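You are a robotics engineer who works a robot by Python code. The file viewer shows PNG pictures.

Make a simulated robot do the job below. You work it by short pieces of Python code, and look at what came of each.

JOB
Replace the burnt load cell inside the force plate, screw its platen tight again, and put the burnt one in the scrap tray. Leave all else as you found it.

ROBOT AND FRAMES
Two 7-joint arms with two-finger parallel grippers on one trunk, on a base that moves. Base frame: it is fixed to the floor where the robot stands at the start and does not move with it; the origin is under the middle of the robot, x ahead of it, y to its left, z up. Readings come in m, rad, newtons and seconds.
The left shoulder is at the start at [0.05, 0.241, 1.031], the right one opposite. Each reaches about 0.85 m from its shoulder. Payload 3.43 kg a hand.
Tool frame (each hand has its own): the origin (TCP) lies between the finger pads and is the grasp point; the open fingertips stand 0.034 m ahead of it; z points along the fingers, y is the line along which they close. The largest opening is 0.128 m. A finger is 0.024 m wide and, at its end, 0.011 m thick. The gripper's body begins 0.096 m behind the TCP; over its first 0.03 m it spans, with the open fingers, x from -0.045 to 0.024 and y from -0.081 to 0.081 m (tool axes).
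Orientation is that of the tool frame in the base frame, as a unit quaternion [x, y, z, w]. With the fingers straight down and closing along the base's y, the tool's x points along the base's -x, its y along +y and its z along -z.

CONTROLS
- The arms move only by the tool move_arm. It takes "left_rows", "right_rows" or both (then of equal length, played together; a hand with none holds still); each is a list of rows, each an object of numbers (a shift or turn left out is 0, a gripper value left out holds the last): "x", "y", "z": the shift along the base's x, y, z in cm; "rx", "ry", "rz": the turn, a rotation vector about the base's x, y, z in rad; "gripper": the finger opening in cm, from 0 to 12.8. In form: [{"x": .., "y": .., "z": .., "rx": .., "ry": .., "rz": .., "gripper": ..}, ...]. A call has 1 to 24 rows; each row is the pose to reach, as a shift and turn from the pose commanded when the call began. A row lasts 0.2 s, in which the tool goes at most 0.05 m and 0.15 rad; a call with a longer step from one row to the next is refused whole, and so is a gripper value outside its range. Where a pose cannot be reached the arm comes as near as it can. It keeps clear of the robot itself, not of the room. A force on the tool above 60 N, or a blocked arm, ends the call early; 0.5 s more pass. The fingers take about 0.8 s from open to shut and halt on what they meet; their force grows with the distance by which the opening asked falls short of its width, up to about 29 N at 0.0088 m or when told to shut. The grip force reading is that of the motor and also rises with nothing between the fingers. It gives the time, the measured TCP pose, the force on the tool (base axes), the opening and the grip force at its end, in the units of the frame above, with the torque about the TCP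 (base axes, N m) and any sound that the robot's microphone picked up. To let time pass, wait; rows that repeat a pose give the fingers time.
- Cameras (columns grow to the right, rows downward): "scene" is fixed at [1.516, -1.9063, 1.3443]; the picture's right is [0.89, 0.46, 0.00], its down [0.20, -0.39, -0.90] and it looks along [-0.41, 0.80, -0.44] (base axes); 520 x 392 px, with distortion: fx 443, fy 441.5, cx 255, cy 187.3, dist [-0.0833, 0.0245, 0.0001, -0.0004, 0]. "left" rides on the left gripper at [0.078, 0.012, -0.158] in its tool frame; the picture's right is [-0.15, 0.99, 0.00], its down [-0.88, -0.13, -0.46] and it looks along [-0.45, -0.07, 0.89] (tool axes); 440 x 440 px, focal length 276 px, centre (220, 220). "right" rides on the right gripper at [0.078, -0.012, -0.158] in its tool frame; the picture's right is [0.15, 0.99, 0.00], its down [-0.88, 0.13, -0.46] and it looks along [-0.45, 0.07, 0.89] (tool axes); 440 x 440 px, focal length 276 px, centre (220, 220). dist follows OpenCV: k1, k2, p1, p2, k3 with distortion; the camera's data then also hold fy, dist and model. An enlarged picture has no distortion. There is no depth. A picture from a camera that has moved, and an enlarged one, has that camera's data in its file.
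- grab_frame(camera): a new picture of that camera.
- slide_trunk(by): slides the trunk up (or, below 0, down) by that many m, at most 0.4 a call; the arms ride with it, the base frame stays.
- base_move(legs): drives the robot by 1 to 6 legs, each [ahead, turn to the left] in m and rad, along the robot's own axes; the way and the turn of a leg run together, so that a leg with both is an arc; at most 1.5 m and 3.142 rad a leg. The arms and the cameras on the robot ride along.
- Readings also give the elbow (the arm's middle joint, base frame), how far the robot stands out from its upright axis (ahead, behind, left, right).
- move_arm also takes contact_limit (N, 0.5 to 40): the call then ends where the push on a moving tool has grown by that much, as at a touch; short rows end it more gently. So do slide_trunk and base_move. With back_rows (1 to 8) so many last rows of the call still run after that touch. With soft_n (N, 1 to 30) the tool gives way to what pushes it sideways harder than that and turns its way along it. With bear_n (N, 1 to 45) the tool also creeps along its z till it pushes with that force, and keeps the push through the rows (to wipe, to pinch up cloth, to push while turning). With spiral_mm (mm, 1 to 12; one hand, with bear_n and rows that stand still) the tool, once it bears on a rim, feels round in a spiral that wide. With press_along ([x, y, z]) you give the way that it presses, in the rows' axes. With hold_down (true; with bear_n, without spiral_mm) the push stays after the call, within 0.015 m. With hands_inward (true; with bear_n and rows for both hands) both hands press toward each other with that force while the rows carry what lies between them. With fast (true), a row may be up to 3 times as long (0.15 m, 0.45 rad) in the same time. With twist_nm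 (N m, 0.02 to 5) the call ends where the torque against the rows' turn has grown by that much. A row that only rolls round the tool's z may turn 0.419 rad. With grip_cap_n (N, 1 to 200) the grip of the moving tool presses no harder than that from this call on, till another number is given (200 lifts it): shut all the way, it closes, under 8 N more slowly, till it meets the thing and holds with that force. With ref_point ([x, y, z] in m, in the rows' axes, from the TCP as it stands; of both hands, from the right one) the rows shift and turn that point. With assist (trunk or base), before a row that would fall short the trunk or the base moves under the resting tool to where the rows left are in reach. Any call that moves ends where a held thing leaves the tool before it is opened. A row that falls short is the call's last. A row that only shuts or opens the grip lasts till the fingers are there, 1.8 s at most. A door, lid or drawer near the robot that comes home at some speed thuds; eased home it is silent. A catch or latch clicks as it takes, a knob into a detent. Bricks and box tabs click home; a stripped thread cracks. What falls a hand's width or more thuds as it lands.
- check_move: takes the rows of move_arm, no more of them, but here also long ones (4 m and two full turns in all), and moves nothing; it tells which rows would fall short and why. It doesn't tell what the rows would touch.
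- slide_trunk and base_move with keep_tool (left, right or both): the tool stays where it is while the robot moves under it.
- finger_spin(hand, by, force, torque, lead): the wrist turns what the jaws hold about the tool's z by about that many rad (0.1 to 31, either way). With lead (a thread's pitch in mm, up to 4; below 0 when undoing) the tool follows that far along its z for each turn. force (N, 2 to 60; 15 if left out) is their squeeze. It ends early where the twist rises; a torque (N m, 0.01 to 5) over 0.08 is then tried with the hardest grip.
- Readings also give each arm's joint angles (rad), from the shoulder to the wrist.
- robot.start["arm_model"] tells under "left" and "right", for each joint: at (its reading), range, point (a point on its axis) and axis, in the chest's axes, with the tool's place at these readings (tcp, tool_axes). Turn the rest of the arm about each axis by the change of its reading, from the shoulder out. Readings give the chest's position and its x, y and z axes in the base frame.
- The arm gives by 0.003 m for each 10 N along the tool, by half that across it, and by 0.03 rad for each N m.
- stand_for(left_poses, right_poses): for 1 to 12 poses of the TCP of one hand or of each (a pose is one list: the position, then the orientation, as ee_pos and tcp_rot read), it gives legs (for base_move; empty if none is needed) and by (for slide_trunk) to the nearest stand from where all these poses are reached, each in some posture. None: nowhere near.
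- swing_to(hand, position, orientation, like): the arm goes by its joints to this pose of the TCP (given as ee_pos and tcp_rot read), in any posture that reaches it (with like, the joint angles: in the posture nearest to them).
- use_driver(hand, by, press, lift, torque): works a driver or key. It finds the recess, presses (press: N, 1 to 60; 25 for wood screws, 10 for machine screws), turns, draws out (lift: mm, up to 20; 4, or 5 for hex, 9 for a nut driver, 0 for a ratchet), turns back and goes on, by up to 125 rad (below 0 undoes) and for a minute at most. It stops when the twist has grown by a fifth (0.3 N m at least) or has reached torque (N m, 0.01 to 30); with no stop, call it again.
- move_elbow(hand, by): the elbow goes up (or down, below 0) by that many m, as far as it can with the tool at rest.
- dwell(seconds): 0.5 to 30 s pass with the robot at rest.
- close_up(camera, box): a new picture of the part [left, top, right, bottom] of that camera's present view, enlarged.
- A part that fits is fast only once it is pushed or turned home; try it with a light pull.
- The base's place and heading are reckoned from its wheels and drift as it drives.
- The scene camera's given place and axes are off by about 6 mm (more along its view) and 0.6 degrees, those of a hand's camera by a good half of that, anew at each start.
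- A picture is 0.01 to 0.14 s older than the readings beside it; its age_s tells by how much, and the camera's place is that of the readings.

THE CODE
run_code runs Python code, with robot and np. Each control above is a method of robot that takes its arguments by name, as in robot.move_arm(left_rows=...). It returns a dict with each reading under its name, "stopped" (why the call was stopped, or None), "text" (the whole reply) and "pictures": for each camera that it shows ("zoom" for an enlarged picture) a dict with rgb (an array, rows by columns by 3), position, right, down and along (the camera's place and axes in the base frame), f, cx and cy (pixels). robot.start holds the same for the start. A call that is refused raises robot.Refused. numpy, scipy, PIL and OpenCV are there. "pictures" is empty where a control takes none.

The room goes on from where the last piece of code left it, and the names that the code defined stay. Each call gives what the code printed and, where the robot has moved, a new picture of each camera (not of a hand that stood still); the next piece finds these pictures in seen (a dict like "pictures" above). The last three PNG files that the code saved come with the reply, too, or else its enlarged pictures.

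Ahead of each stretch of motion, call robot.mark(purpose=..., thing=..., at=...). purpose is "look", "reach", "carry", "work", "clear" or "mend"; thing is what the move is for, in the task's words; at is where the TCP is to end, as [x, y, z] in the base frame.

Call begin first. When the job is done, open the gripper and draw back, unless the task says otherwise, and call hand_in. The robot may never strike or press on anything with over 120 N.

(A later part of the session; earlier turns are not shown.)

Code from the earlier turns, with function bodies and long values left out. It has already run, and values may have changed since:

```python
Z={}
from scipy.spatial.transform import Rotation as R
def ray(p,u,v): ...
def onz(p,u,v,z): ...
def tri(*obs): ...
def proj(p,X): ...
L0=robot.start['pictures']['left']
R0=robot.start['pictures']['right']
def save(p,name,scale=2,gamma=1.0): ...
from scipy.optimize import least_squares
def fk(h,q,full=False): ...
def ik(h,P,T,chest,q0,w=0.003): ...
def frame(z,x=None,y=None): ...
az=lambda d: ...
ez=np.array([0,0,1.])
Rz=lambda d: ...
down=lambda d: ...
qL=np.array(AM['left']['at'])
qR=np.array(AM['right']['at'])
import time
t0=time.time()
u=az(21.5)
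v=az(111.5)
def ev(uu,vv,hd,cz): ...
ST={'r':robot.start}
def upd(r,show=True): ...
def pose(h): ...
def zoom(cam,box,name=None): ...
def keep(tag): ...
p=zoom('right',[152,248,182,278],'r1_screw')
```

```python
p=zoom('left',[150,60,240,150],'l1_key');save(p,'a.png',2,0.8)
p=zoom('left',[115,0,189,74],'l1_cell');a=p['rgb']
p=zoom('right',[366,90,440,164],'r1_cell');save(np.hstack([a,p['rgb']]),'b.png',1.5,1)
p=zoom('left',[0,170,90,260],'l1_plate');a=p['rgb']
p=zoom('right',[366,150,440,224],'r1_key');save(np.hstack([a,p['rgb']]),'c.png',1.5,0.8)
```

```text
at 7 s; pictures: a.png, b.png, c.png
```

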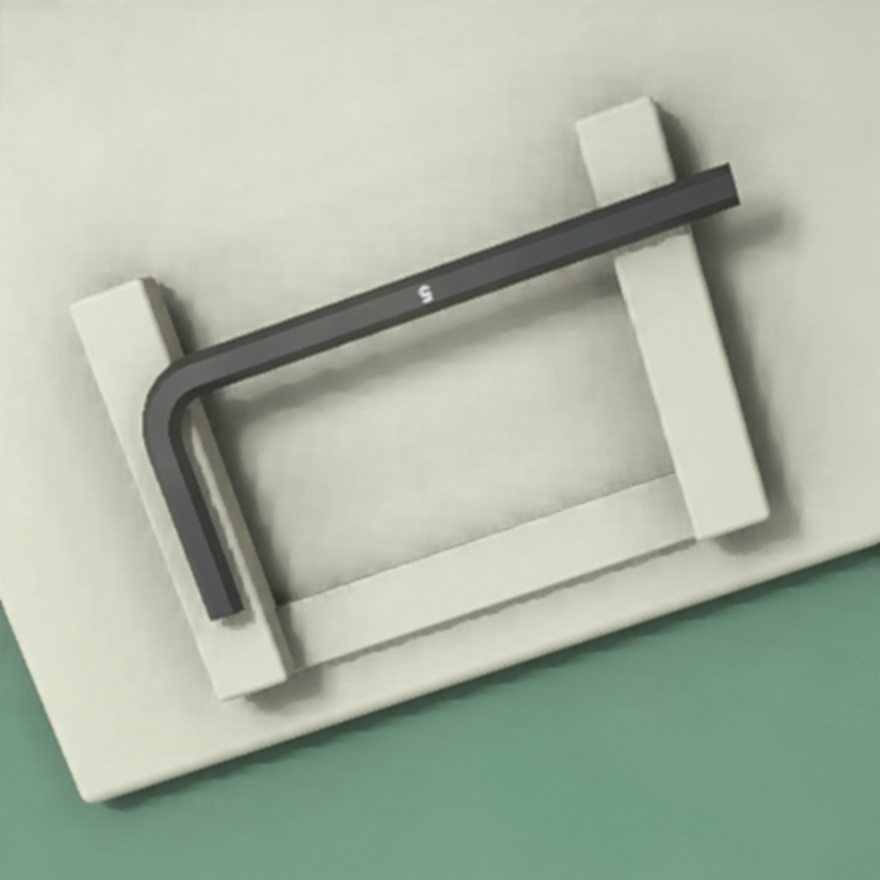

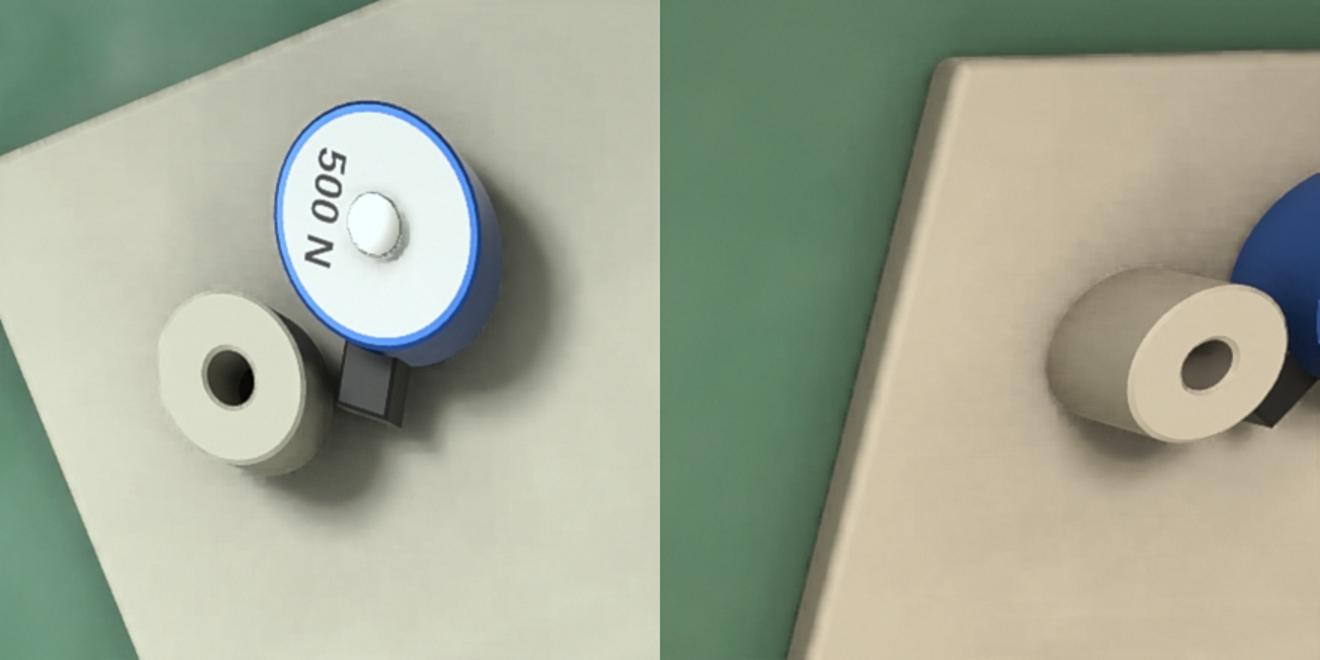

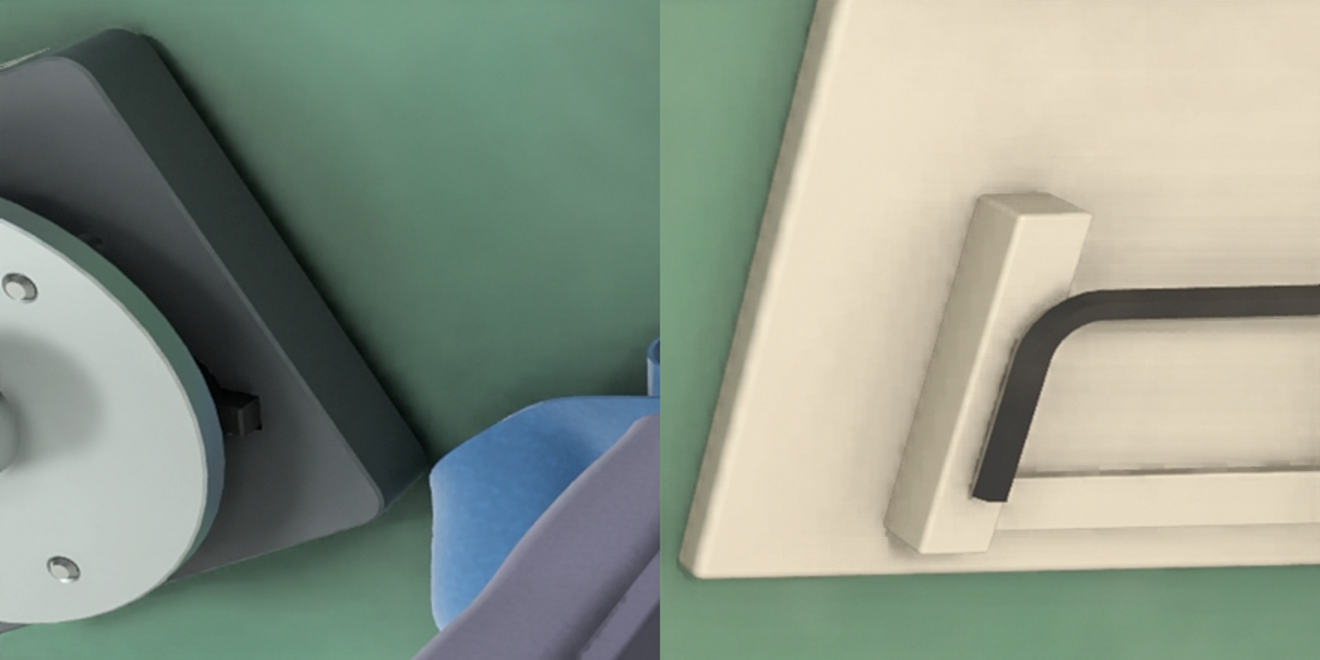

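```python
print(ST['r']['left_tcp_rot'],ST['r']['left_ee_pos'])
def camR(p): 
    M=np.c_[p['right'],p['down'],p['along']];U,_,Vt=np.linalg.svd(M);return U@Vt
Z['l0']=L0;Z['r0']=R0
for k in ('l0','l1','l1_key','r0','r1','r1_key'):
    p=Z[k];P,T=p['tcp'];print(k,T.T@(p['position']-P),R.from_matrix(T.T@camR(p)).as_rotvec(),p['f'],p['cx'],p['cy'])
OBS=[]
def ob(name,pic,u,v,s=1.0,sig=1.0): OBS.append((name,pic,u/s,v/s,sig))
ob('holder','l_cell',146,280);ob('holder','l1_cell',229,377,1.5);ob('holder','r1_cell',1210-660,365,1.5)
ob('kshort','l_key1',432,754,2,1.5);ob('kshort','l1_key',226,616,2);ob('kshort','r1_key',996-660,501,1.5)
ob('k5','l_key1',810,42,2,1.5);ob('k5','l1_key',426,294,2)
ob('klong','l_key2',666,322,2,1.5);ob('klong','l1_key',735,184,2)
ob('ra1','l_key1',35,209,2,2);ob('ra1','l1_key',71,305,2);ob('ra1','r1_key',1020-660,214,1.5)
ob('ra2','l_key1',176,126,2,2);ob('ra2','l1_key',140,279,2);ob('ra2','r1_key',1090-660,213,1.5)
ob('ra3','l_key1',551,830,2,2);ob('ra3','l1_key',286,679,2);ob('ra3','r1_key',985-660,551,1.5)
ob('ra4','l1_key',223,699,2);ob('ra4','r1_key',921-660,552,1.5)
ob('rb1','l_key2',287,263,2,2);ob('rb1','l1_key',577,124,2)
ob('rb2','l_key2',443,177,2,2);ob('rb2','l1_key',648,97,2)
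ob('b2','l1_key',86,800,2,2);ob('b2','r1_key',697-660,576,1.5,2);ob('b2','l_key',52,420,1,2)
ob('pinL','l1_plate',18,288,1.5);ob('pinL','r1_plate',657,420,2)
ob('pinB','l1_plate',61,569,1.5);ob('pinB','r1_plate',469,742,2)
ob('btn','l_cell',240,163);ob('btn','l1_cell',373,224,1.5)
FOB=[('l_f1',458/1.5,121/1.5,[0.012,-0.064,0.034]),('l_f1',520/1.5,322/1.5,[-0.012,-0.064,0.034]),('l_f2',121/1.5,121/1.5,[0.012,0.064,0.034]),('l_f2',123/1.5,335/1.5,[-0.012,0.064,0.034]),
('r_f1',469/1.5,145/1.5,[0.012,-0.064,0.034]),('r_f1',474/1.5,375/1.5,[-0.012,-0.064,0.034]),('r_f2',159/1.5,98/1.5,[0.012,0.064,0.034]),('r_f2',97/1.5,310/1.5,[-0.012,0.064,0.034])]
for pic,uu,vv,X in FOB:
    p=Z[pic];P,T=p['tcp'];o,d=ray(p,uu,vv);o=T.T@(o-P);d=T.T@d
    print(pic,X,o+d*(0.034-o[2])/d[2])
for n in dict.fromkeys(o[0] for o in OBS):
    print(n,tri(*[(Z[o[1]],o[2],o[3]) for o in OBS if o[0]==n]))
```

```text
[-0.103, 0.995, 0.0, 0.001] [0.5683, 0.2764, 1.1013]
l0 [ 0.0781  0.0103 -0.158 ] [-0.3506 -0.4046  1.6779] 276.2 220.0 220.0
l1 [ 0.0757  0.0111 -0.1571] [-0.3496 -0.4057  1.6818] 276.2 220.0 220.0
l1_key [ 0.0757  0.0111 -0.1571] [-0.3496 -0.4057  1.6818] 1350.2 342.2 782.2
r0 [ 0.0767 -0.0109 -0.1604] [-0.3885 -0.3371  1.3959] 276.2 220.0 220.0
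r1 [ 0.0765 -0.0105 -0.1613] [-0.3883 -0.3379  1.396 ] 276.2 220.0 220.0
r1_key [ 0.0765 -0.0105 -0.1613] [-0.3883 -0.3379  1.396 ] 1642.1 -868.1 416.2
l_f1 [0.012, -0.064, 0.034] [ 0.0097 -0.0657  0.034 ]
l_f1 [-0.012, -0.064, 0.034] [-0.0137 -0.0657  0.034 ]
l_f2 [0.012, 0.064, 0.034] [0.0107 0.0633 0.034 ]
l_f2 [-0.012, 0.064, 0.034] [-0.0123  0.0634  0.034 ]
r_f1 [0.012, -0.064, 0.034] [ 0.0123 -0.0713  0.034 ]
r_f1 [-0.012, -0.064, 0.034] [-0.0121 -0.071   0.034 ]
r_f2 [0.012, 0.064, 0.034] [0.014  0.0635 0.034 ]
r_f2 [-0.012, 0.064, 0.034] [-0.0103  0.0639  0.034 ]
holder (array([0.451 , 0.1643, 0.8244]), [0.0022, 0.0049, 0.0067])
kshort (array([0.5518, 0.2056, 0.8223]), [0.0017, 0.0042, 0.0055])
k5 (array([0.5081, 0.2358, 0.8198]), [0.0017, 0.0017])
klong (array([0.4909, 0.2802, 0.8193]), [0.0019, 0.0019])
ra1 (array([0.5097, 0.1822, 0.816 ]), [0.0021, 0.0045, 0.0063])
ra2 (array([0.5055, 0.1926, 0.8161]), [0.0019, 0.0046, 0.0062])
ra3 (array([0.5612, 0.2141, 0.8171]), [0.0015, 0.0044, 0.0054])
ra4 (array([0.5646, 0.2035, 0.8165]), [0.0047, 0.0047])
rb1 (array([0.4846, 0.2568, 0.8131]), [0.0018, 0.0018])
rb2 (array([0.4804, 0.2669, 0.8141]), [0.0019, 0.0019])
b2 (array([0.585 , 0.1794, 0.8042]), [0.004, 0.0047, 0.0013])
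pinL (array([ 0.7056, -0.0767,  0.8428]), [0.0009, 0.0009])
pinB (array([ 0.7822, -0.0883,  0.8442]), [0.0004, 0.0004])
btn (array([0.4344, 0.1872, 0.8236]), [0.0017, 0.0017])
at 7 s; pictures: none, as the robot has not moved
```

```python
for t in '01':
    a,b=Z['l'+t],Z['r'+t]
    print(a['position'],b['position'],camR(a).T@(b['position']-a['position']),R.from_matrix(camR(a).T@camR(b)).as_rotvec(),camR(a)[2],camR(b)[2])
    (P,T),(P2,T2)=a['tcp'],b['tcp'];print('   tcp',T.T@(P2-P))
for i in range(3):
    r=robot.grab_frame(camera='left');print(r.keys(),r['pictures']['left']['position'],r['text'])
r=robot.check_move(left_rows=[{'x':0}]);print(r)
```

```text
[0.4099 0.1786 1.198 ] [ 0.3228 -0.1969  1.1402] [-0.3841 -0.0549  0.0367] [ 0.0024  0.1315 -0.2593] [ 0.0002  0.4575 -0.8892] [-0.0011  0.4552 -0.8904]
   tcp [ 0.0882 -0.3543  0.0602]
[0.4916 0.2717 1.2582] [ 0.4811 -0.1144  1.2017] [-0.3848 -0.0557  0.035 ] [ 0.0017  0.134  -0.26  ] [-0.0003  0.4574 -0.8892] [ 0.0002  0.4559 -0.89  ]
   tcp [ 0.089  -0.3538  0.0608]
dict_keys(['stopped', 'text', 'taken', 'pictures']) [0.4916 0.2717 1.2582] taken
dict_keys(['stopped', 'text', 'taken', 'pictures']) [0.4916 0.2717 1.2582] taken
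dict_keys(['stopped', 'text', 'taken', 'pictures']) [0.4916 0.2717 1.2582] taken
{'stopped': None, 'text': 'every row is in reach', 'every row is in reach': '', 'pictures': {}}
at 7 s; pictures: scene
```

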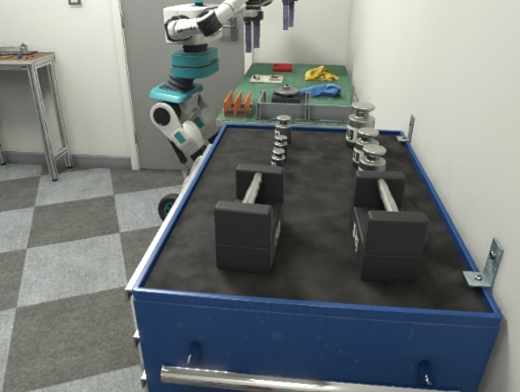

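```python
def nom(h):
    s=1 if h=='l' else -1
    a=np.radians(8.45)*s;t=np.radians(27.17)
    Rn=Rz(np.degrees(a))@np.c_[[0,1,0],[-np.cos(t),0,-np.sin(t)],[-np.sin(t),0,np.cos(t)]]
    return np.array([0.078,0.0116*s,-0.158]),Rn
rv=lambda w:R.from_rotvec(w).as_matrix()
lg=lambda M:R.from_matrix(M).as_rotvec()
def vkey(name):
    p=Z[name];return (name[0],)+tuple(np.round(p['position'],4))
def toolprior(name):
    p=Z[name];P,T=p['tcp'];c,Rn=nom(name[0])
    T2=camR(p)@Rn.T;Tm=rv(0.6*lg(T2@T.T))@T
    return 0.5*(P+p['position']-Tm@c),Tm
EXTRA=[]  # functions of point dict -> residuals
CAL={}
def bundle(verbose=True):
    names=list(dict.fromkeys(o[0] for o in OBS));views=list(dict.fromkeys(vkey(o[1]) for o in OBS))
    vp={vkey(o[1]):toolprior(o[1]) for o in OBS};v0=[vkey('l0'),vkey('r0')]
    X0=[CAL['X'][n] if n in CAL.get('X',{}) else tri(*[(Z[o[1]],o[2],o[3]) for o in OBS if o[0]==n])[0] for n in names]
    nv=len(views);oi=[(names.index(o[0]),views.index(vkey(o[1]))) for o in OBS]
    N={h:nom(h) for h in 'lr'}
    def unpack(x):
        M={h:(N[h][0]+N[h][1]@x[7*i:7*i+3],N[h][1]@rv(x[7*i+3:7*i+6]),1+x[7*i+6]) for i,h in enumerate('lr')}
        od=x[14:17];V=[]
        for j,k in enumerate(views):
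            d=x[17+6*j:23+6*j];P=vp[k][0]+d[:3];T=rv(d[3:])@vp[k][1]
            if k in v0: Ro=rv([0,0,od[2]]);P=Ro@P+[od[0],od[1],0];T=Ro@T
            V.append((P,T))
        return M,V,x[17+6*nv:].reshape(-1,3)
    def px(p,m,Xt):
        d=m[1].T@(Xt-m[0]);return np.array([p['cx'],p['cy']])+p['f']*m[2]*d[:2]/d[2]
    def f(x,parts=False):
        M,V,X=unpack(x);r=[]
        for o,(a,b) in zip(OBS,oi):
            P,T=V[b];r.append((px(Z[o[1]],M[o[1][0]],T.T@(X[a]-P))-o[2:4])/o[4])
        rf=[(px(Z[o[0]],M[o[0][0]],np.array(o[3]))-o[1:3])/2.0 for o in FOB]
        if parts: return r,rf
        pr=[x[:14]/np.tile([.003,.003,.007,.006,.006,.006,.005],2),x[14:17]/[.005,.005,.01],x[17:17+6*nv]/np.tile([.0005]*3+[.001]*3,nv)]
        D=dict(zip(names,X))
        return np.concatenate(r+rf+pr+[np.atleast_1d(e(D)) for e in EXTRA])
    s=least_squares(f,np.r_[np.zeros(17+6*nv),np.ravel(X0)],x_scale=1e-3,loss='soft_l1',f_scale=2.)
    M,V,X=unpack(s.x);sd=np.sqrt(np.diag(np.linalg.inv(s.jac.T@s.jac)))
    CAL.update(M=M,V=dict(zip(views,V)),X=dict(zip(names,X)))
    if verbose:
        print('cost',round(s.cost,1),'mounts',s.x[:7],s.x[7:14],'odo',s.x[14:17])
        for i,n in enumerate(names):
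            if verbose is True or n in verbose: print(n,X[i],sd[17+6*nv+3*i:][:3])
        r,rf=f(s.x,True)
        print('big',[(o[0],o[1],np.round(e,1)) for o,e in zip(OBS,r) if np.abs(e).max()>2.5],'fing',np.round(np.abs(rf).max(1),1))
def cam(name):
    p=dict(Z[name]);P,T=CAL['V'].get(vkey(name)) or toolprior(name);c,Rm,fs=CAL['M'][name[0]]
    W=T@Rm;p.update(position=P+T@c,right=W[:,0],down=W[:,1],along=W[:,2],f=p['f']*fs);p['tool']=(P,T);return p
EXTRA.append(lambda D:(np.array([D[k][2] for k in('ra2','ra3','ra4','rb1','rb2')])-D['ra1'][2])/0.0002)
EXTRA.append(lambda D:(np.array([D[k][2] for k in('k5','klong','kshort')])-D['ra1'][2]-0.005)/0.0003)
EXTRA.append(lambda D:(D['pinL'][2]-D['pinB'][2])/0.0002)
bundle()
X=CAL['X'];c=cam('r1_plate');pR=onz(c,199/2,433/2,X['pinL'][2]);ctr=(pR+X['pinL']+X['pinB'])/3
print(pR,ctr,[np.linalg.norm(a-ctr) for a in (pR,X['pinL'],X['pinB'])])
c=cam('r1_screw')
for z in (0.86,0.865,0.87,0.875): print(onz(c,411/2,481/2,z))
```

```text
cost 15.6 mounts [ 0.0009 -0.0012  0.001   0.0028 -0.0038  0.001  -0.0016] [ 0.0029  0.0018  0.0089 -0.0024  0.0009  0.0133  0.0037] odo [ 0.0013 -0.0007 -0.0026]
holder [0.4526 0.164  0.8267] [0.001  0.0008 0.0016]
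kshort [0.5528 0.2042 0.8227] [0.0011 0.0008 0.0017]
k5 [0.5061 0.2343 0.8226] [0.001  0.0008 0.0017]
klong [0.4892 0.2783 0.8226] [0.0011 0.0009 0.0017]
ra1 [0.5107 0.1813 0.8176] [0.001  0.0008 0.0017]
ra2 [0.5067 0.1916 0.8176] [0.0011 0.0008 0.0017]
ra3 [0.5621 0.2126 0.8176] [0.0011 0.0008 0.0017]
ra4 [0.5659 0.2025 0.8175] [0.0011 0.0008 0.0017]
rb1 [0.4828 0.2551 0.8175] [0.0011 0.0009 0.0017]
rb2 [0.4788 0.2653 0.8176] [0.0011 0.0009 0.0017]
b2 [0.5852 0.1779 0.8056] [0.0012 0.0009 0.0019]
pinL [ 0.6994 -0.0733  0.8492] [0.0015 0.0009 0.002 ]
pinB [ 0.7746 -0.0854  0.8492] [0.0019 0.0011 0.002 ]
btn [0.4329 0.1867 0.8288] [0.001  0.0008 0.0021]
big [] fing [1.4 1.  1.1 2.8 1.3 1.5 1.2 1.2]
[ 0.7268 -0.1442  0.8492] [ 0.7336 -0.101   0.8492] [np.float64(0.04376931621012327), np.float64(0.04395853825190802), np.float64(0.04386925454349068)]
[ 0.7413 -0.1006  0.86  ]
[ 0.7375 -0.1007  0.865 ]
[ 0.7336 -0.1009  0.87  ]
[ 0.7298 -0.101   0.875 ]
at 7 s; pictures: none, as the robot has not moved
```

```python
c=cam('r1_screw');SC=onz(c,411/2,481/2,0.87)
vs=[onz(c,a/2,b/2,0.8695) for a,b in [(418,526),(463,505),(460,458),(405,430),(360,453),(364,503)]]
m=np.mean(vs,0)
print([ (round(np.degrees(np.arctan2(*(a-m)[1::-1]))%60,1),round(np.linalg.norm(a-m)*1000,2)) for a in vs])
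print('head dia',np.linalg.norm(onz(c,312/2,470/2,0.8695)-onz(c,513/2,484/2,0.8695)),'hub',np.linalg.norm(onz(c,84/2,370/2,0.863)-onz(c,779/2,425/2,0.863)))
d=X['klong']-X['k5'];print('key az',np.degrees(np.arctan2(d[1],d[0])));d=X['ra3']-X['ra2'];print('rail az',np.degrees(np.arctan2(d[1],d[0])));d=X['pinB']-ctr;print('plate az',np.degrees(np.arctan2(d[1],d[0])))
lk=(X['klong']-X['k5']);lk[2]=0;lk/=np.linalg.norm(lk);sk=np.cross(lk,ez)
corner=X['k5']+lk*((X['kshort']-X['k5'])@lk)
print('corner',corner,'long',(X['klong']-corner)@lk,'short',(X['kshort']-corner)@sk,{k:np.round([(X[k]-corner)@sk,(X[k]-corner)@lk],4) for k in('ra1','ra2','ra3','rb1','rb2')})
c=cam('l1');print('tray',[onz(c,*a,0.835) for a in [(340,24),(352,109),(428,89)]])
CH=(np.array([0.127,0.0115,1.091]),0.206)
T=frame(0.5*sk-0.866*ez,x=-lk);P=corner-0.0025*ez+0.05*lk-0.029*T[:,2]
q,e=ik('left',P,T,CH,qL);print('pick',q,e)
for a in range(-130,1,10):
    l=az(a-90);T=frame(0.866*az(a)-0.5*ez,x=-l);P=SC+0.028*ez+0.05*l-0.029*T[:,2]
    q2,e=ik('left',P,T,CH,q);print('    use',a,q2,round(e,4))
for n,P in [('plate',[0.7336,-0.101,0.90]),('cell',[0.765,-0.09,0.86]),('holder',[0.453,0.164,0.88]),('spare',[0.433,0.187,0.848]),('tray',[0.43,0.45,0.85])]:
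    q,e=ik('right',P,down(50),CH,qR);print(' ',n,q,round(e,4))
for tl in (20,30,40,50):
    T=frame(np.sin(np.radians(tl))*az(95)-np.cos(np.radians(tl))*ez,x=-az(95))
    q,e=ik('right',np.array([0.42,0.45,0.82])-0.028*T[:,2],T,CH,qR);print(tl,q,e)
```

```text
[(np.float64(20.7), np.float64(2.8)), (np.float64(16.2), np.float64(2.83)), (np.float64(16.6), np.float64(2.76)), (np.float64(20.8), np.float64(2.93)), (np.float64(15.9), np.float64(2.85)), (np.float64(19.4), np.float64(2.82))]
head dia 0.009734735968039908 hub 0.03415740523351198
key az 111.03096868390503
rail az 20.75028838133394
plate az 20.817890153660652
corner [0.5222 0.1925 0.8226] long 0.09192939451418555 short 0.03271487223839794 {'ra1': array([-0.0148, -0.0063]), 'ra2': array([-0.0148,  0.0048]), 'ra3': array([0.0444, 0.0045]), 'rb1': array([-0.0144,  0.0726]), 'rb2': array([-0.0144,  0.0835])}
tray [array([0.4196, 0.4186, 0.835 ]), array([0.5172, 0.4611, 0.835 ]), array([0.4858, 0.5587, 0.835 ])]
pick [ 1.0933  0.6619 -1.273   2.3735 -2.3838  1.8978  0.0502] 0.000146039141567403
    use -130 [ 1.4342 -0.3605 -0.6037  0.1334 -1.6152  1.7667 -0.2663] 0.0983
    use -120 [ 1.4208 -0.3588 -0.5738  0.1345 -1.6139  1.6831 -0.1761] 0.0657
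    use -110 [ 1.4082 -0.3633 -0.547   0.1376 -1.6222  1.5935 -0.0882] 0.0332
    use -100 [ 1.3594 -0.3527 -0.5457  0.2261 -1.6349  1.4978  0.0442] 0.0021
    use -90 [ 1.0949 -0.2092 -0.6287  0.8267 -1.7194  1.3627  0.4514] 0.0002
    use -80 [ 0.9729 -0.159  -0.6696  1.106  -1.8666  1.2375  0.7257] 0.0001
    use -70 [ 0.8764 -0.159  -0.6884  1.2933 -2.0881  1.1596  0.9802] 0.0001
    use -60 [ 0.7822 -0.2099 -0.6878  1.4169 -2.3658  1.1385  1.2035] 0.0001
    use -50 [ 0.6982 -0.2891 -0.6971  1.4838 -2.6552  1.1409  1.3956] 0.0001
    use -40 [ 0.7244 -0.2908 -0.8306  1.4954 -2.8623  1.1148  1.7112] 0.0001
    use -30 [ 1.0461 -0.1857 -1.227   1.4517 -2.8623  1.0915  2.3464] 0.0003
    use -20 [ 1.2295 -0.2603 -1.4296  1.3525 -2.8623  1.1735  2.7065] 0.0003
    use -10 [ 1.3001 -0.3911 -1.505   1.1937 -2.8623  1.2737  2.8861] 0.0002
    use 0 [ 1.3233 -0.4014 -1.5327  1.181  -2.8623  1.3536  3.002 ] 0.0299
  plate [ 1.643   0.6281 -1.5459  1.3738 -1.5715  1.6335 -3.002 ] 0.0303
  cell [ 1.6379  0.5603 -1.6758  1.2806 -1.5717  1.4915 -3.002 ] 0.0453
  holder [ 1.5383 -0.0164 -1.4623  1.6555 -1.594   1.682  -2.1394] 0.0
  spare [ 1.4894 -0.0998 -1.5202  1.6092 -1.6495  1.6322 -2.1038] 0.0
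  tray [ 1.5289 -0.4014 -1.5707  1.1109 -1.6312  1.296  -2.2933] 0.1357
20 [ 1.4738 -0.4014 -1.5879  1.1543 -1.73    1.0808 -3.002 ] 0.06756236332051858
30 [ 1.4368 -0.4014 -1.6013  1.1466 -1.7745  0.9588 -3.002 ] 0.03483165472430718
40 [ 1.4355 -0.4014 -1.6703  1.1311 -1.7577  0.7754 -3.002 ] 0.005004482053592432
50 [ 1.2859 -0.2991 -1.6116  1.2442 -1.9717  0.6598 -2.9732] 0.00012203696047327978
at 7 s; pictures: none, as the robot has not moved
```

```python
from scipy.spatial.transform import Slerp
CMD={'left':toolprior('l1'),'right':toolprior('r1')}
GR={'left':12.8,'right':12.8}
def path(h,wps,blend=0.03):
    """dense path through waypoints [(P,T),...] with rounded corners"""
    W=[CMD[h]]+[(np.array(P,float),T) for P,T in wps]
    def lerp(a,b,t): return (a[0]+(b[0]-a[0])*t,rv(t*lg(b[1]@a[1].T))@a[1])
    out=[W[0]];cur=W[0]
    for i in range(1,len(W)):
        if i<len(W)-1:
            d0=np.linalg.norm(W[i][0]-W[i-1][0]);d1=np.linalg.norm(W[i+1][0]-W[i][0])
            A=lerp(W[i],W[i-1],min(0.5,blend/max(d0,1e-6)));B=lerp(W[i],W[i+1],min(0.5,blend/max(d1,1e-6)))
            out+=[lerp(cur,A,t) for t in np.linspace(0,1,30)[1:]]
            out+=[lerp(lerp(A,W[i],t),lerp(W[i],B,t),t) for t in np.linspace(0,1,30)[1:]];cur=B
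        else: out+=[lerp(cur,W[i],t) for t in np.linspace(0,1,30)[1:]]
    return out
def mkrows(h,pts,grip=None,n=None,v=0.035,w=0.13,gspan=(0,0.8)):
    ds=[max(np.linalg.norm(b[0]-a[0])/v,np.linalg.norm(lg(b[1]@a[1].T))/w,1e-9) for a,b in zip(pts,pts[1:])]
    s=np.r_[0,np.cumsum(ds)]
    if n is None: n=int(min(24,max(2,np.ceil(s[-1]+2.5))))
    k=min(3,n/2);vel=np.minimum(1,np.minimum(np.arange(n)+0.5,n-np.arange(n)-0.5)/k);t=np.cumsum(vel)/vel.sum()
    sl=Slerp(s,R.from_matrix([p[1] for p in pts]));Ps=np.array([p[0] for p in pts]);rows=[]
    for i,a in enumerate(np.minimum(t*s[-1],s[-1])):
        P=np.array([np.interp(a,s,Ps[:,j]) for j in range(3)]);d=(P-pts[0][0])*100;wv=lg(sl(a).as_matrix()@pts[0][1].T)
        row=dict(zip(('x','y','z','rx','ry','rz'),map(float,np.r_[d,wv])))
        if grip is not None and (i+1)/n>gspan[0]: row['gripper']=float(grip)
        rows.append(row)
    return rows
def brief(r,hs):
    for h in hs: print(h,'pos',r[h+'_ee_pos'],'cmd',CMD[h][0],'drot',lg(pose(h)[1]@CMD[h][1].T),'F',r[h+'_force'],'M',r[h+'_ft_torque'],'open',r[h+'_opening'],'gf',r[h+'_grasp_force'],'\n  q',r[h+'_joint angles'])
    print([l for l in r['text'].split('\n') if not l.startswith(('left_','right_','stands','chest axes','trunk travel'))])
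def go(left=None,right=None,gl=None,gr=None,n=None,check=False,v=0.035,w=0.13,blend=0.03,gspan=(0,1),**kw):
    tg={h:path(h,x,blend) for h,x in(('left',left),('right',right)) if x is not None};g={'left':gl,'right':gr}
    if n is None: n=max(len(mkrows(h,p,v=v,w=w)) for h,p in tg.items())
    rows={h+'_rows':mkrows(h,p,g[h],n,v,w,gspan) for h,p in tg.items()}
    c=robot.check_move(**rows)
    if check or 'every row is in reach' not in c['text']:
        print('CHECK',n,c['text']);return None
    r=upd(robot.move_arm(**rows,**kw),False)
    for h,p in tg.items():
        CMD[h]=p[-1] if not r['stopped'] else pose(h)
    brief(r,tg);return r
Tk=frame(0.5*sk-0.866*ez,x=-lk);Kg=corner-0.0025*ez+0.055*lk
Pk=Kg-0.027*Tk[:,2]
robot.mark(purpose='reach',thing='hex key',at=Pk.tolist())
go(left=[(Pk-0.045*Tk[:,2],Tk)],gl=2.4);
```

```text
left pos [0.4681, 0.2312, 0.8822] cmd [0.4689 0.2309 0.8825] drot [0.0005 0.0027 0.0029] F [0.5, 0.6, 0.5] M [-0.01, 0.03, -0.02] open 0.0238 gf 0.0 
  q [1.778, 0.668, -1.792, 2.454, -2.025, 1.583, 0.4]
['clock: 10.8', "left joints allow a turn about the tool's z of: [3.665, -2.793]", 'robot x, y, heading: [0.1289, 0.0112, 0.209]', 'chest position: [0.1272, 0.0122, 1.0923]', 'stops so far: 1']
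at 11 s; pictures: scene, left
```

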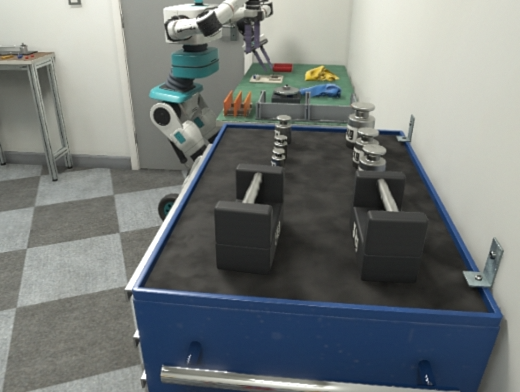

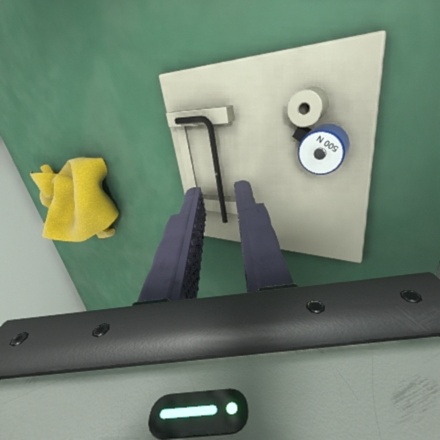

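```python
keep('2')
p=zoom('left',[162,90,240,168],'l2_a');save(p,'a.png',2,0.7)
p=zoom('left',[180,160,258,238],'l2_b');save(p,'b.png',2,0.7)
p=zoom('left',[272,84,366,178],'l2_c');save(p,'c.png',2,0.9)
```

```text
at 11 s; pictures: a.png, b.png, c.png
```

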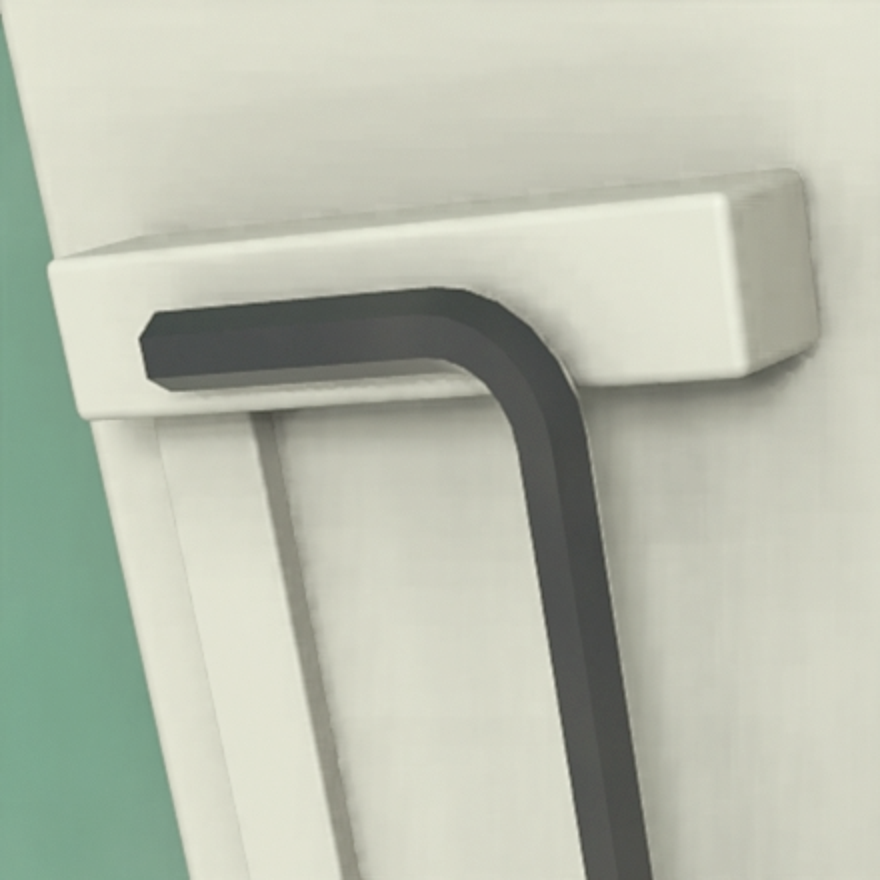

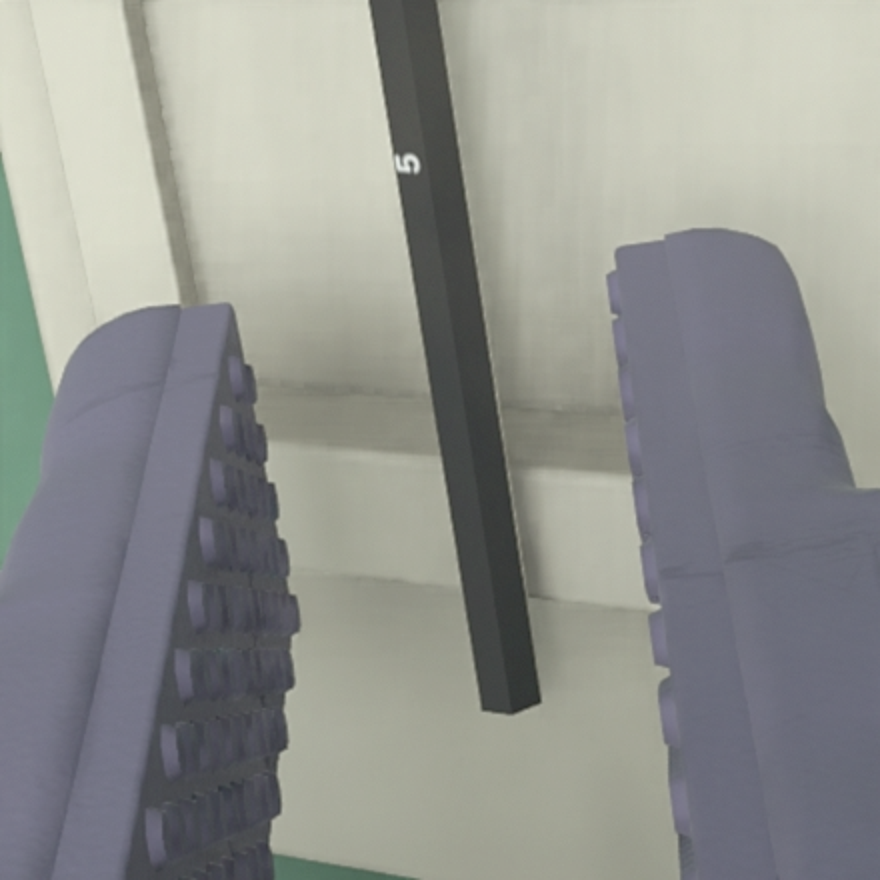

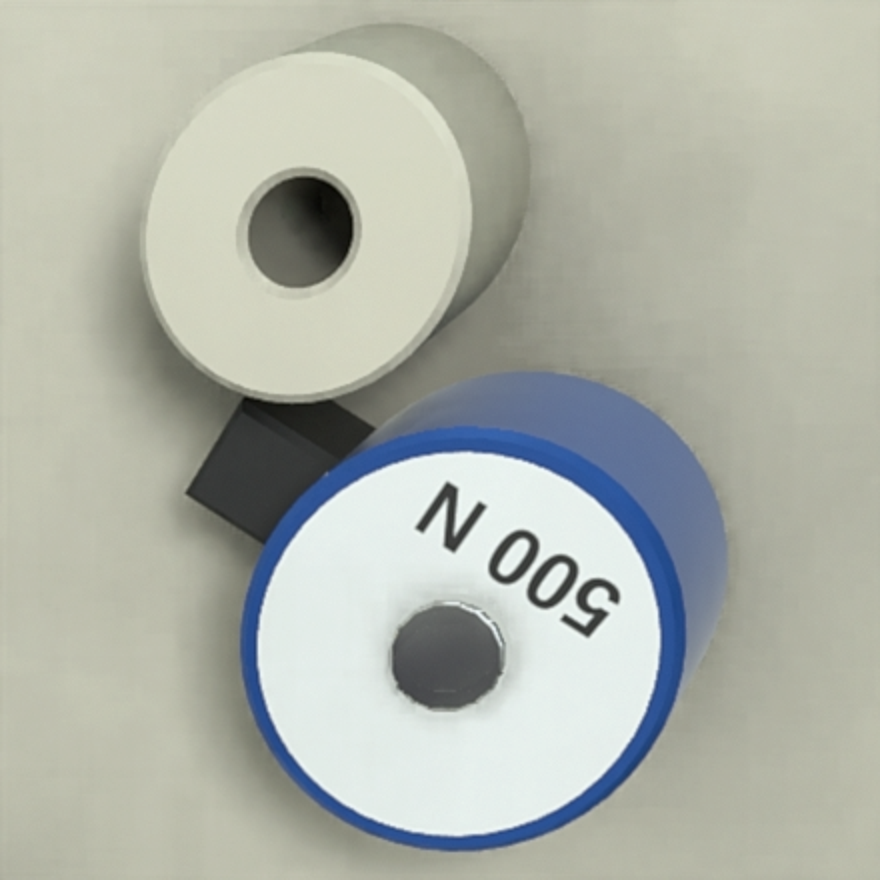

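```python
ob('kshort','l2_a',143,358,2);ob('ra1','l2_a',724,193,2,2);ob('ra2','l2_a',747,374,2,2);ob('ra3','l2_a',81,417,2,2);ob('ra4','l2_a',50,263,2,2)
ob('k5','l2_b',407,163,2);ob('klong','l2_b',498,712,2);ob('holder','l2_c',299,233,2);ob('btn','l2_c',444,657,2)
ob('b2','l2',159,75.5,1,0.7)
ob('lug1','l2_c',187,493,2);ob('lug1','l_cell',247,277);ob('lug1','l1_cell',388,420,1.5,1.5)
FOB=[(a,b,c,[np.sign(d[0])*0.0117,np.sign(d[1])*0.0648,0.034]) for a,b,c,d in FOB[:8]]
FOB+=[('l2_b',232/2,303/2,[0.0117,-0.0127,0.034]),('l2_b',616/2,247/2,[0.0117,0.0127,0.034])]
bundle();X=CAL['X']
lk=(X['klong']-X['k5']);lk[2]=0;lk/=np.linalg.norm(lk);sk=np.cross(lk,ez)
corner=X['k5']+lk*((X['kshort']-X['k5'])@lk)
print('corner',corner,np.degrees(np.arctan2(lk[1],lk[0])),'long',(X['klong']-corner)@lk,'short',(X['kshort']-corner)@sk,{k:np.round([(X[k]-corner)@sk,(X[k]-corner)@lk],4) for k in('ra1','ra2','ra3','rb1','rb2')})
c=cam('l2_a');print('rail foot',[onz(c,820/2,345/2,X['ra2'][2]-h)-X['ra2'] for h in (0.01,0.012,0.014)])
P,T=c['tool'];print(P,CMD['left'][0],lg(T@CMD['left'][1].T));Kg=corner-0.0025*ez+0.055*lk;print('key in tool',T.T@(Kg-P),T.T@lk)
```

```text
cost 12.8 mounts [ 0.0005 -0.0004 -0.0013  0.0057 -0.0022  0.0019 -0.0025] [0.0022 0.0029 0.0067 0.002  0.0042 0.0144 0.0037] odo [ 0.0008 -0.0005 -0.0027]
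holder [0.4507 0.1648 0.829 ] [0.0005 0.0005 0.001 ]
kshort [0.5509 0.2049 0.8247] [0.0006 0.0006 0.001 ]
k5 [0.5043 0.2351 0.8248] [0.0005 0.0006 0.001 ]
klong [0.4874 0.2792 0.8246] [0.0005 0.0007 0.001 ]
ra1 [0.5088 0.1819 0.8196] [0.0005 0.0005 0.001 ]
ra2 [0.5047 0.1924 0.8196] [0.0005 0.0005 0.001 ]
ra3 [0.5602 0.2133 0.8195] [0.0006 0.0006 0.001 ]
ra4 [0.564  0.203  0.8195] [0.0006 0.0006 0.001 ]
rb1 [0.4809 0.2559 0.8196] [0.0005 0.0006 0.001 ]
rb2 [0.4769 0.2661 0.8196] [0.0005 0.0007 0.001 ]
b2 [0.5834 0.1786 0.8073] [0.0008 0.0006 0.0012]
pinL [ 0.6979 -0.0732  0.85  ] [0.0012 0.0007 0.0015]
pinB [ 0.773  -0.0851  0.85  ] [0.0015 0.0008 0.0015]
btn [0.4311 0.1874 0.8311] [0.0005 0.0005 0.0011]
lug1 [0.4542 0.1862 0.8197] [0.0005 0.0005 0.0012]
big [] fing [0.1 0.5 0.4 1.3 0.1 0.2 0.2 0.2 0.3 0.1]
corner [0.5204 0.1932 0.8248] 111.04051830778181 long 0.09211014575027036 short 0.03267238954591211 {'ra1': array([-0.0149, -0.0063]), 'ra2': array([-0.0149,  0.0049]), 'ra3': array([0.0444, 0.0045]), 'rb1': array([-0.0144,  0.0727]), 'rb2': array([-0.0144,  0.0837])}
rail foot [array([-0.0006, -0.0001, -0.01  ]), array([ 0.0003,  0.0006, -0.012 ]), array([ 0.0012,  0.0013, -0.014 ])]
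[0.4684 0.2312 0.8818] [0.4689 0.2309 0.8825] [-0.0012  0.0019  0.0019]
key in tool [-0.0008 -0.0006  0.069 ] [-1.     -0.0017  0.0005]
at 11 s; pictures: none, as the robot has not moved
```

```python
P0,T0=CMD['left']
Pk=P0+T0@np.array([-0.0008,-0.0006,0.042])
go(left=[(Pk,T0)],gl=1.1,n=8,contact_limit=4)
keep('3');p=zoom('left',[150,70,290,230],'l3_a');save(p,'a.png',2,0.7)
p=zoom('scene',[258,62,288,85],'s3');save(p,'b.png',2,0.7)
```

```text
left pos [0.4894, 0.2408, 0.8452] cmd [0.4887 0.2394 0.8464] drot [-0.0006  0.0011  0.0024] F [0.7, 0.7, 0.4] M [0.02, 0.03, 0.0] open 0.0109 gf 0.1 
  q [1.712, 0.684, -1.885, 2.384, -2.159, 1.506, 0.363]
['clock: 13.2', "left joints allow a turn about the tool's z of: [3.665, -3.142]", 'robot x, y, heading: [0.1289, 0.0112, 0.209]', 'chest position: [0.1271, 0.0125, 1.0924]', 'stops so far: 1']
at 13 s; pictures: scene, left, a.png, b.png
```

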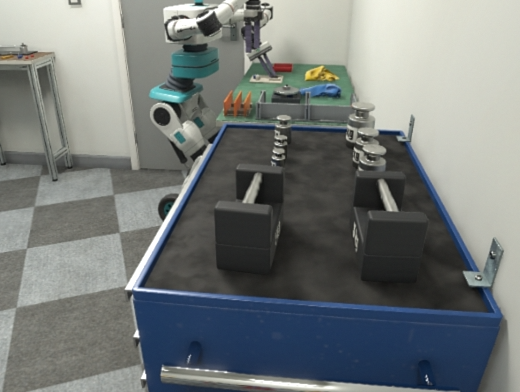

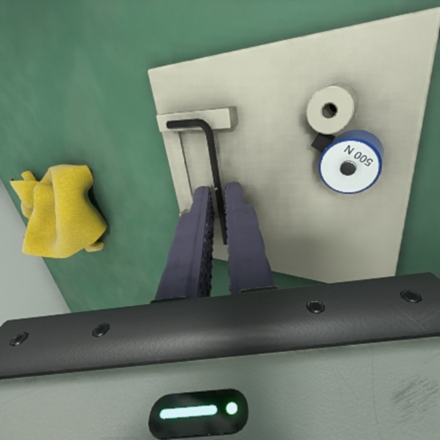

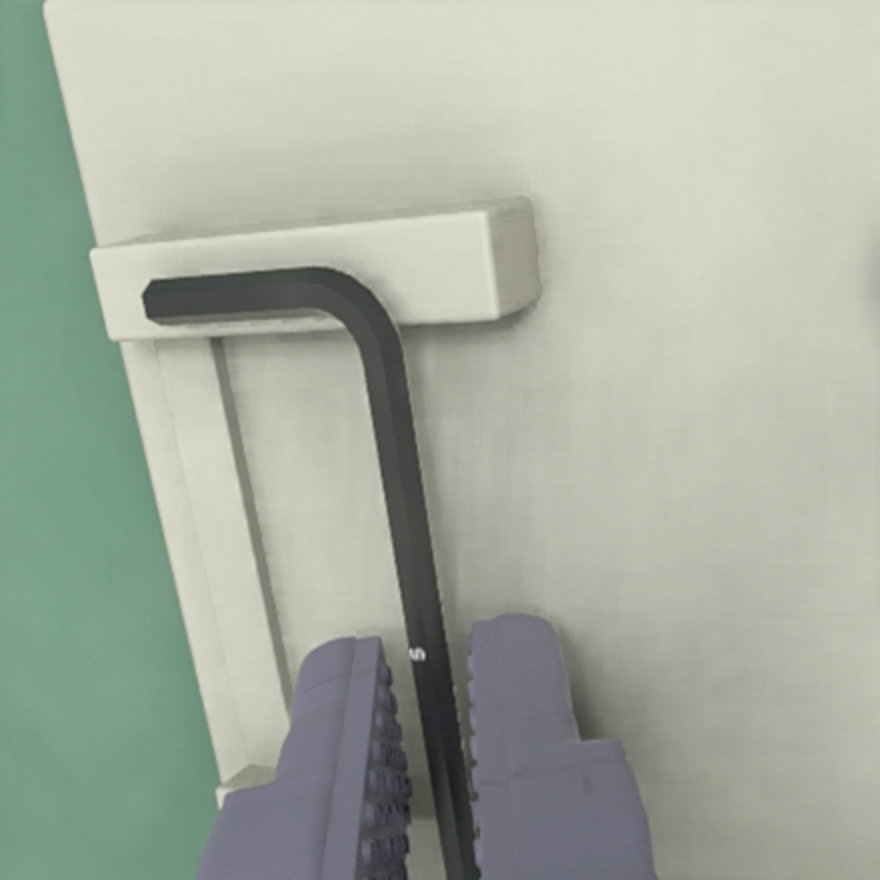

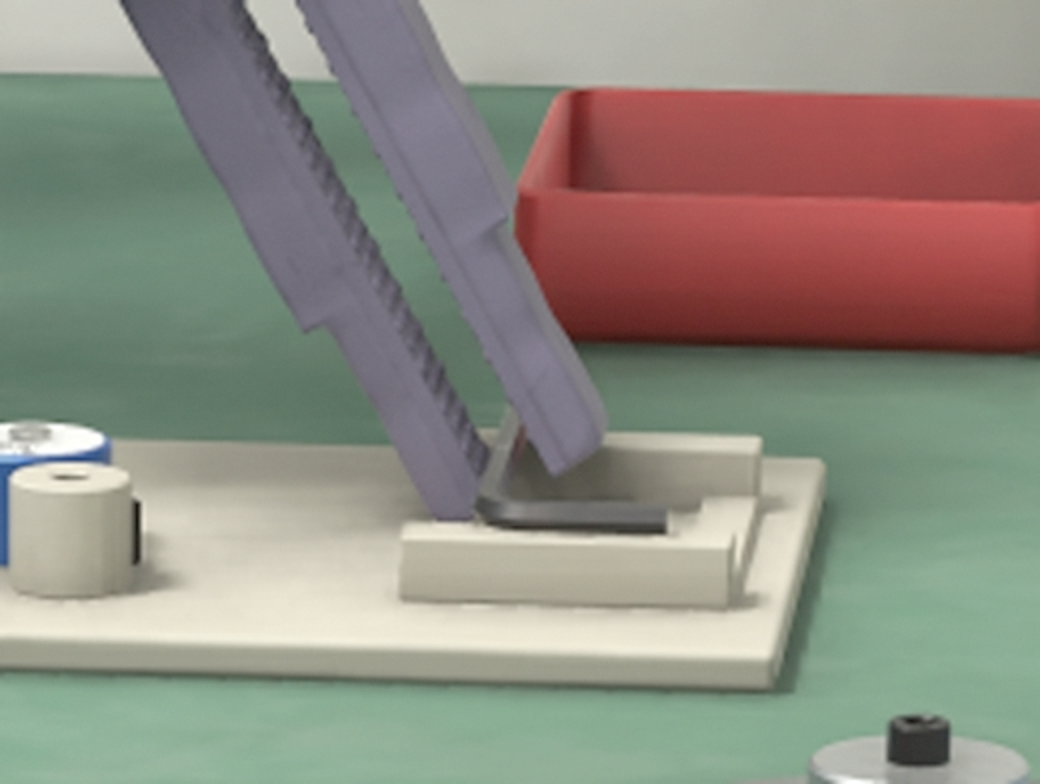

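```python
ob('kshort','l3_a',144,306,2);ob('ra1','l3_a',487,211,2,1.5);ob('ra2','l3_a',498,318,2,1.5);ob('ra3','l3_a',110,339,2,1.5);ob('ra4','l3_a',91,250,2,1.5);ob('k5','l3_a',417,654,2)
bundle(['k5','kshort']);X=CAL['X']
corner=X['k5']+lk*((X['kshort']-X['k5'])@lk);Kg=corner-0.0025*ez+0.055*lk
P,T=cam('l3_a')['tool'];print(P,'key in tool',T.T@(Kg-P),T.T@lk)
```

```text
cost 14.4 mounts [ 0.0007 -0.0005 -0.0015  0.0052 -0.0029  0.0018 -0.0019] [0.0023 0.0028 0.0067 0.0012 0.0039 0.0145 0.0037] odo [ 0.001  -0.0004 -0.0027]
kshort [0.5512 0.2048 0.8249] [0.0006 0.0005 0.0009]
k5 [0.5046 0.235  0.825 ] [0.0005 0.0005 0.0009]
big [] fing [0.1 0.5 0.4 1.2 0.1 0.2 0.2 0.2 0.3 0.1]
[0.4885 0.2417 0.8452] key in tool [0.0019 0.0003 0.026 ] [-1.     -0.0033  0.0002]
at 13 s; pictures: none, as the robot has not moved
```

```python
def grip(h,g,**kw):
    r=upd(robot.move_arm(**{h+'_rows':[{'gripper':float(g)}]},**kw),False);brief(r,[h]);return r
KEYPICK=CMD['left']
grip('left',0)
p=zoom('left',[150,70,290,230],'l4_a');save(p,'a.png',2,0.7)
p=zoom('scene',[258,62,288,85],'s4');save(p,'b.png',2,0.7)
```

```text
left pos [0.4894, 0.2407, 0.8452] cmd [0.4887 0.2394 0.8464] drot [-0.0006  0.0011  0.0024] F [0.3, 0.7, -0.9] M [0.02, -0.02, 0.02] open 0.0044 gf 29.2 
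  q [1.712, 0.684, -1.887, 2.384, -2.159, 1.504, 0.363]
['clock: 13.8', "left joints allow a turn about the tool's z of: [3.665, -3.142]", 'robot x, y, heading: [0.1289, 0.0112, 0.209]', 'chest position: [0.1271, 0.0124, 1.0924]', 'stops so far: 1']
at 14 s; pictures: scene, left, a.png, b.png
```

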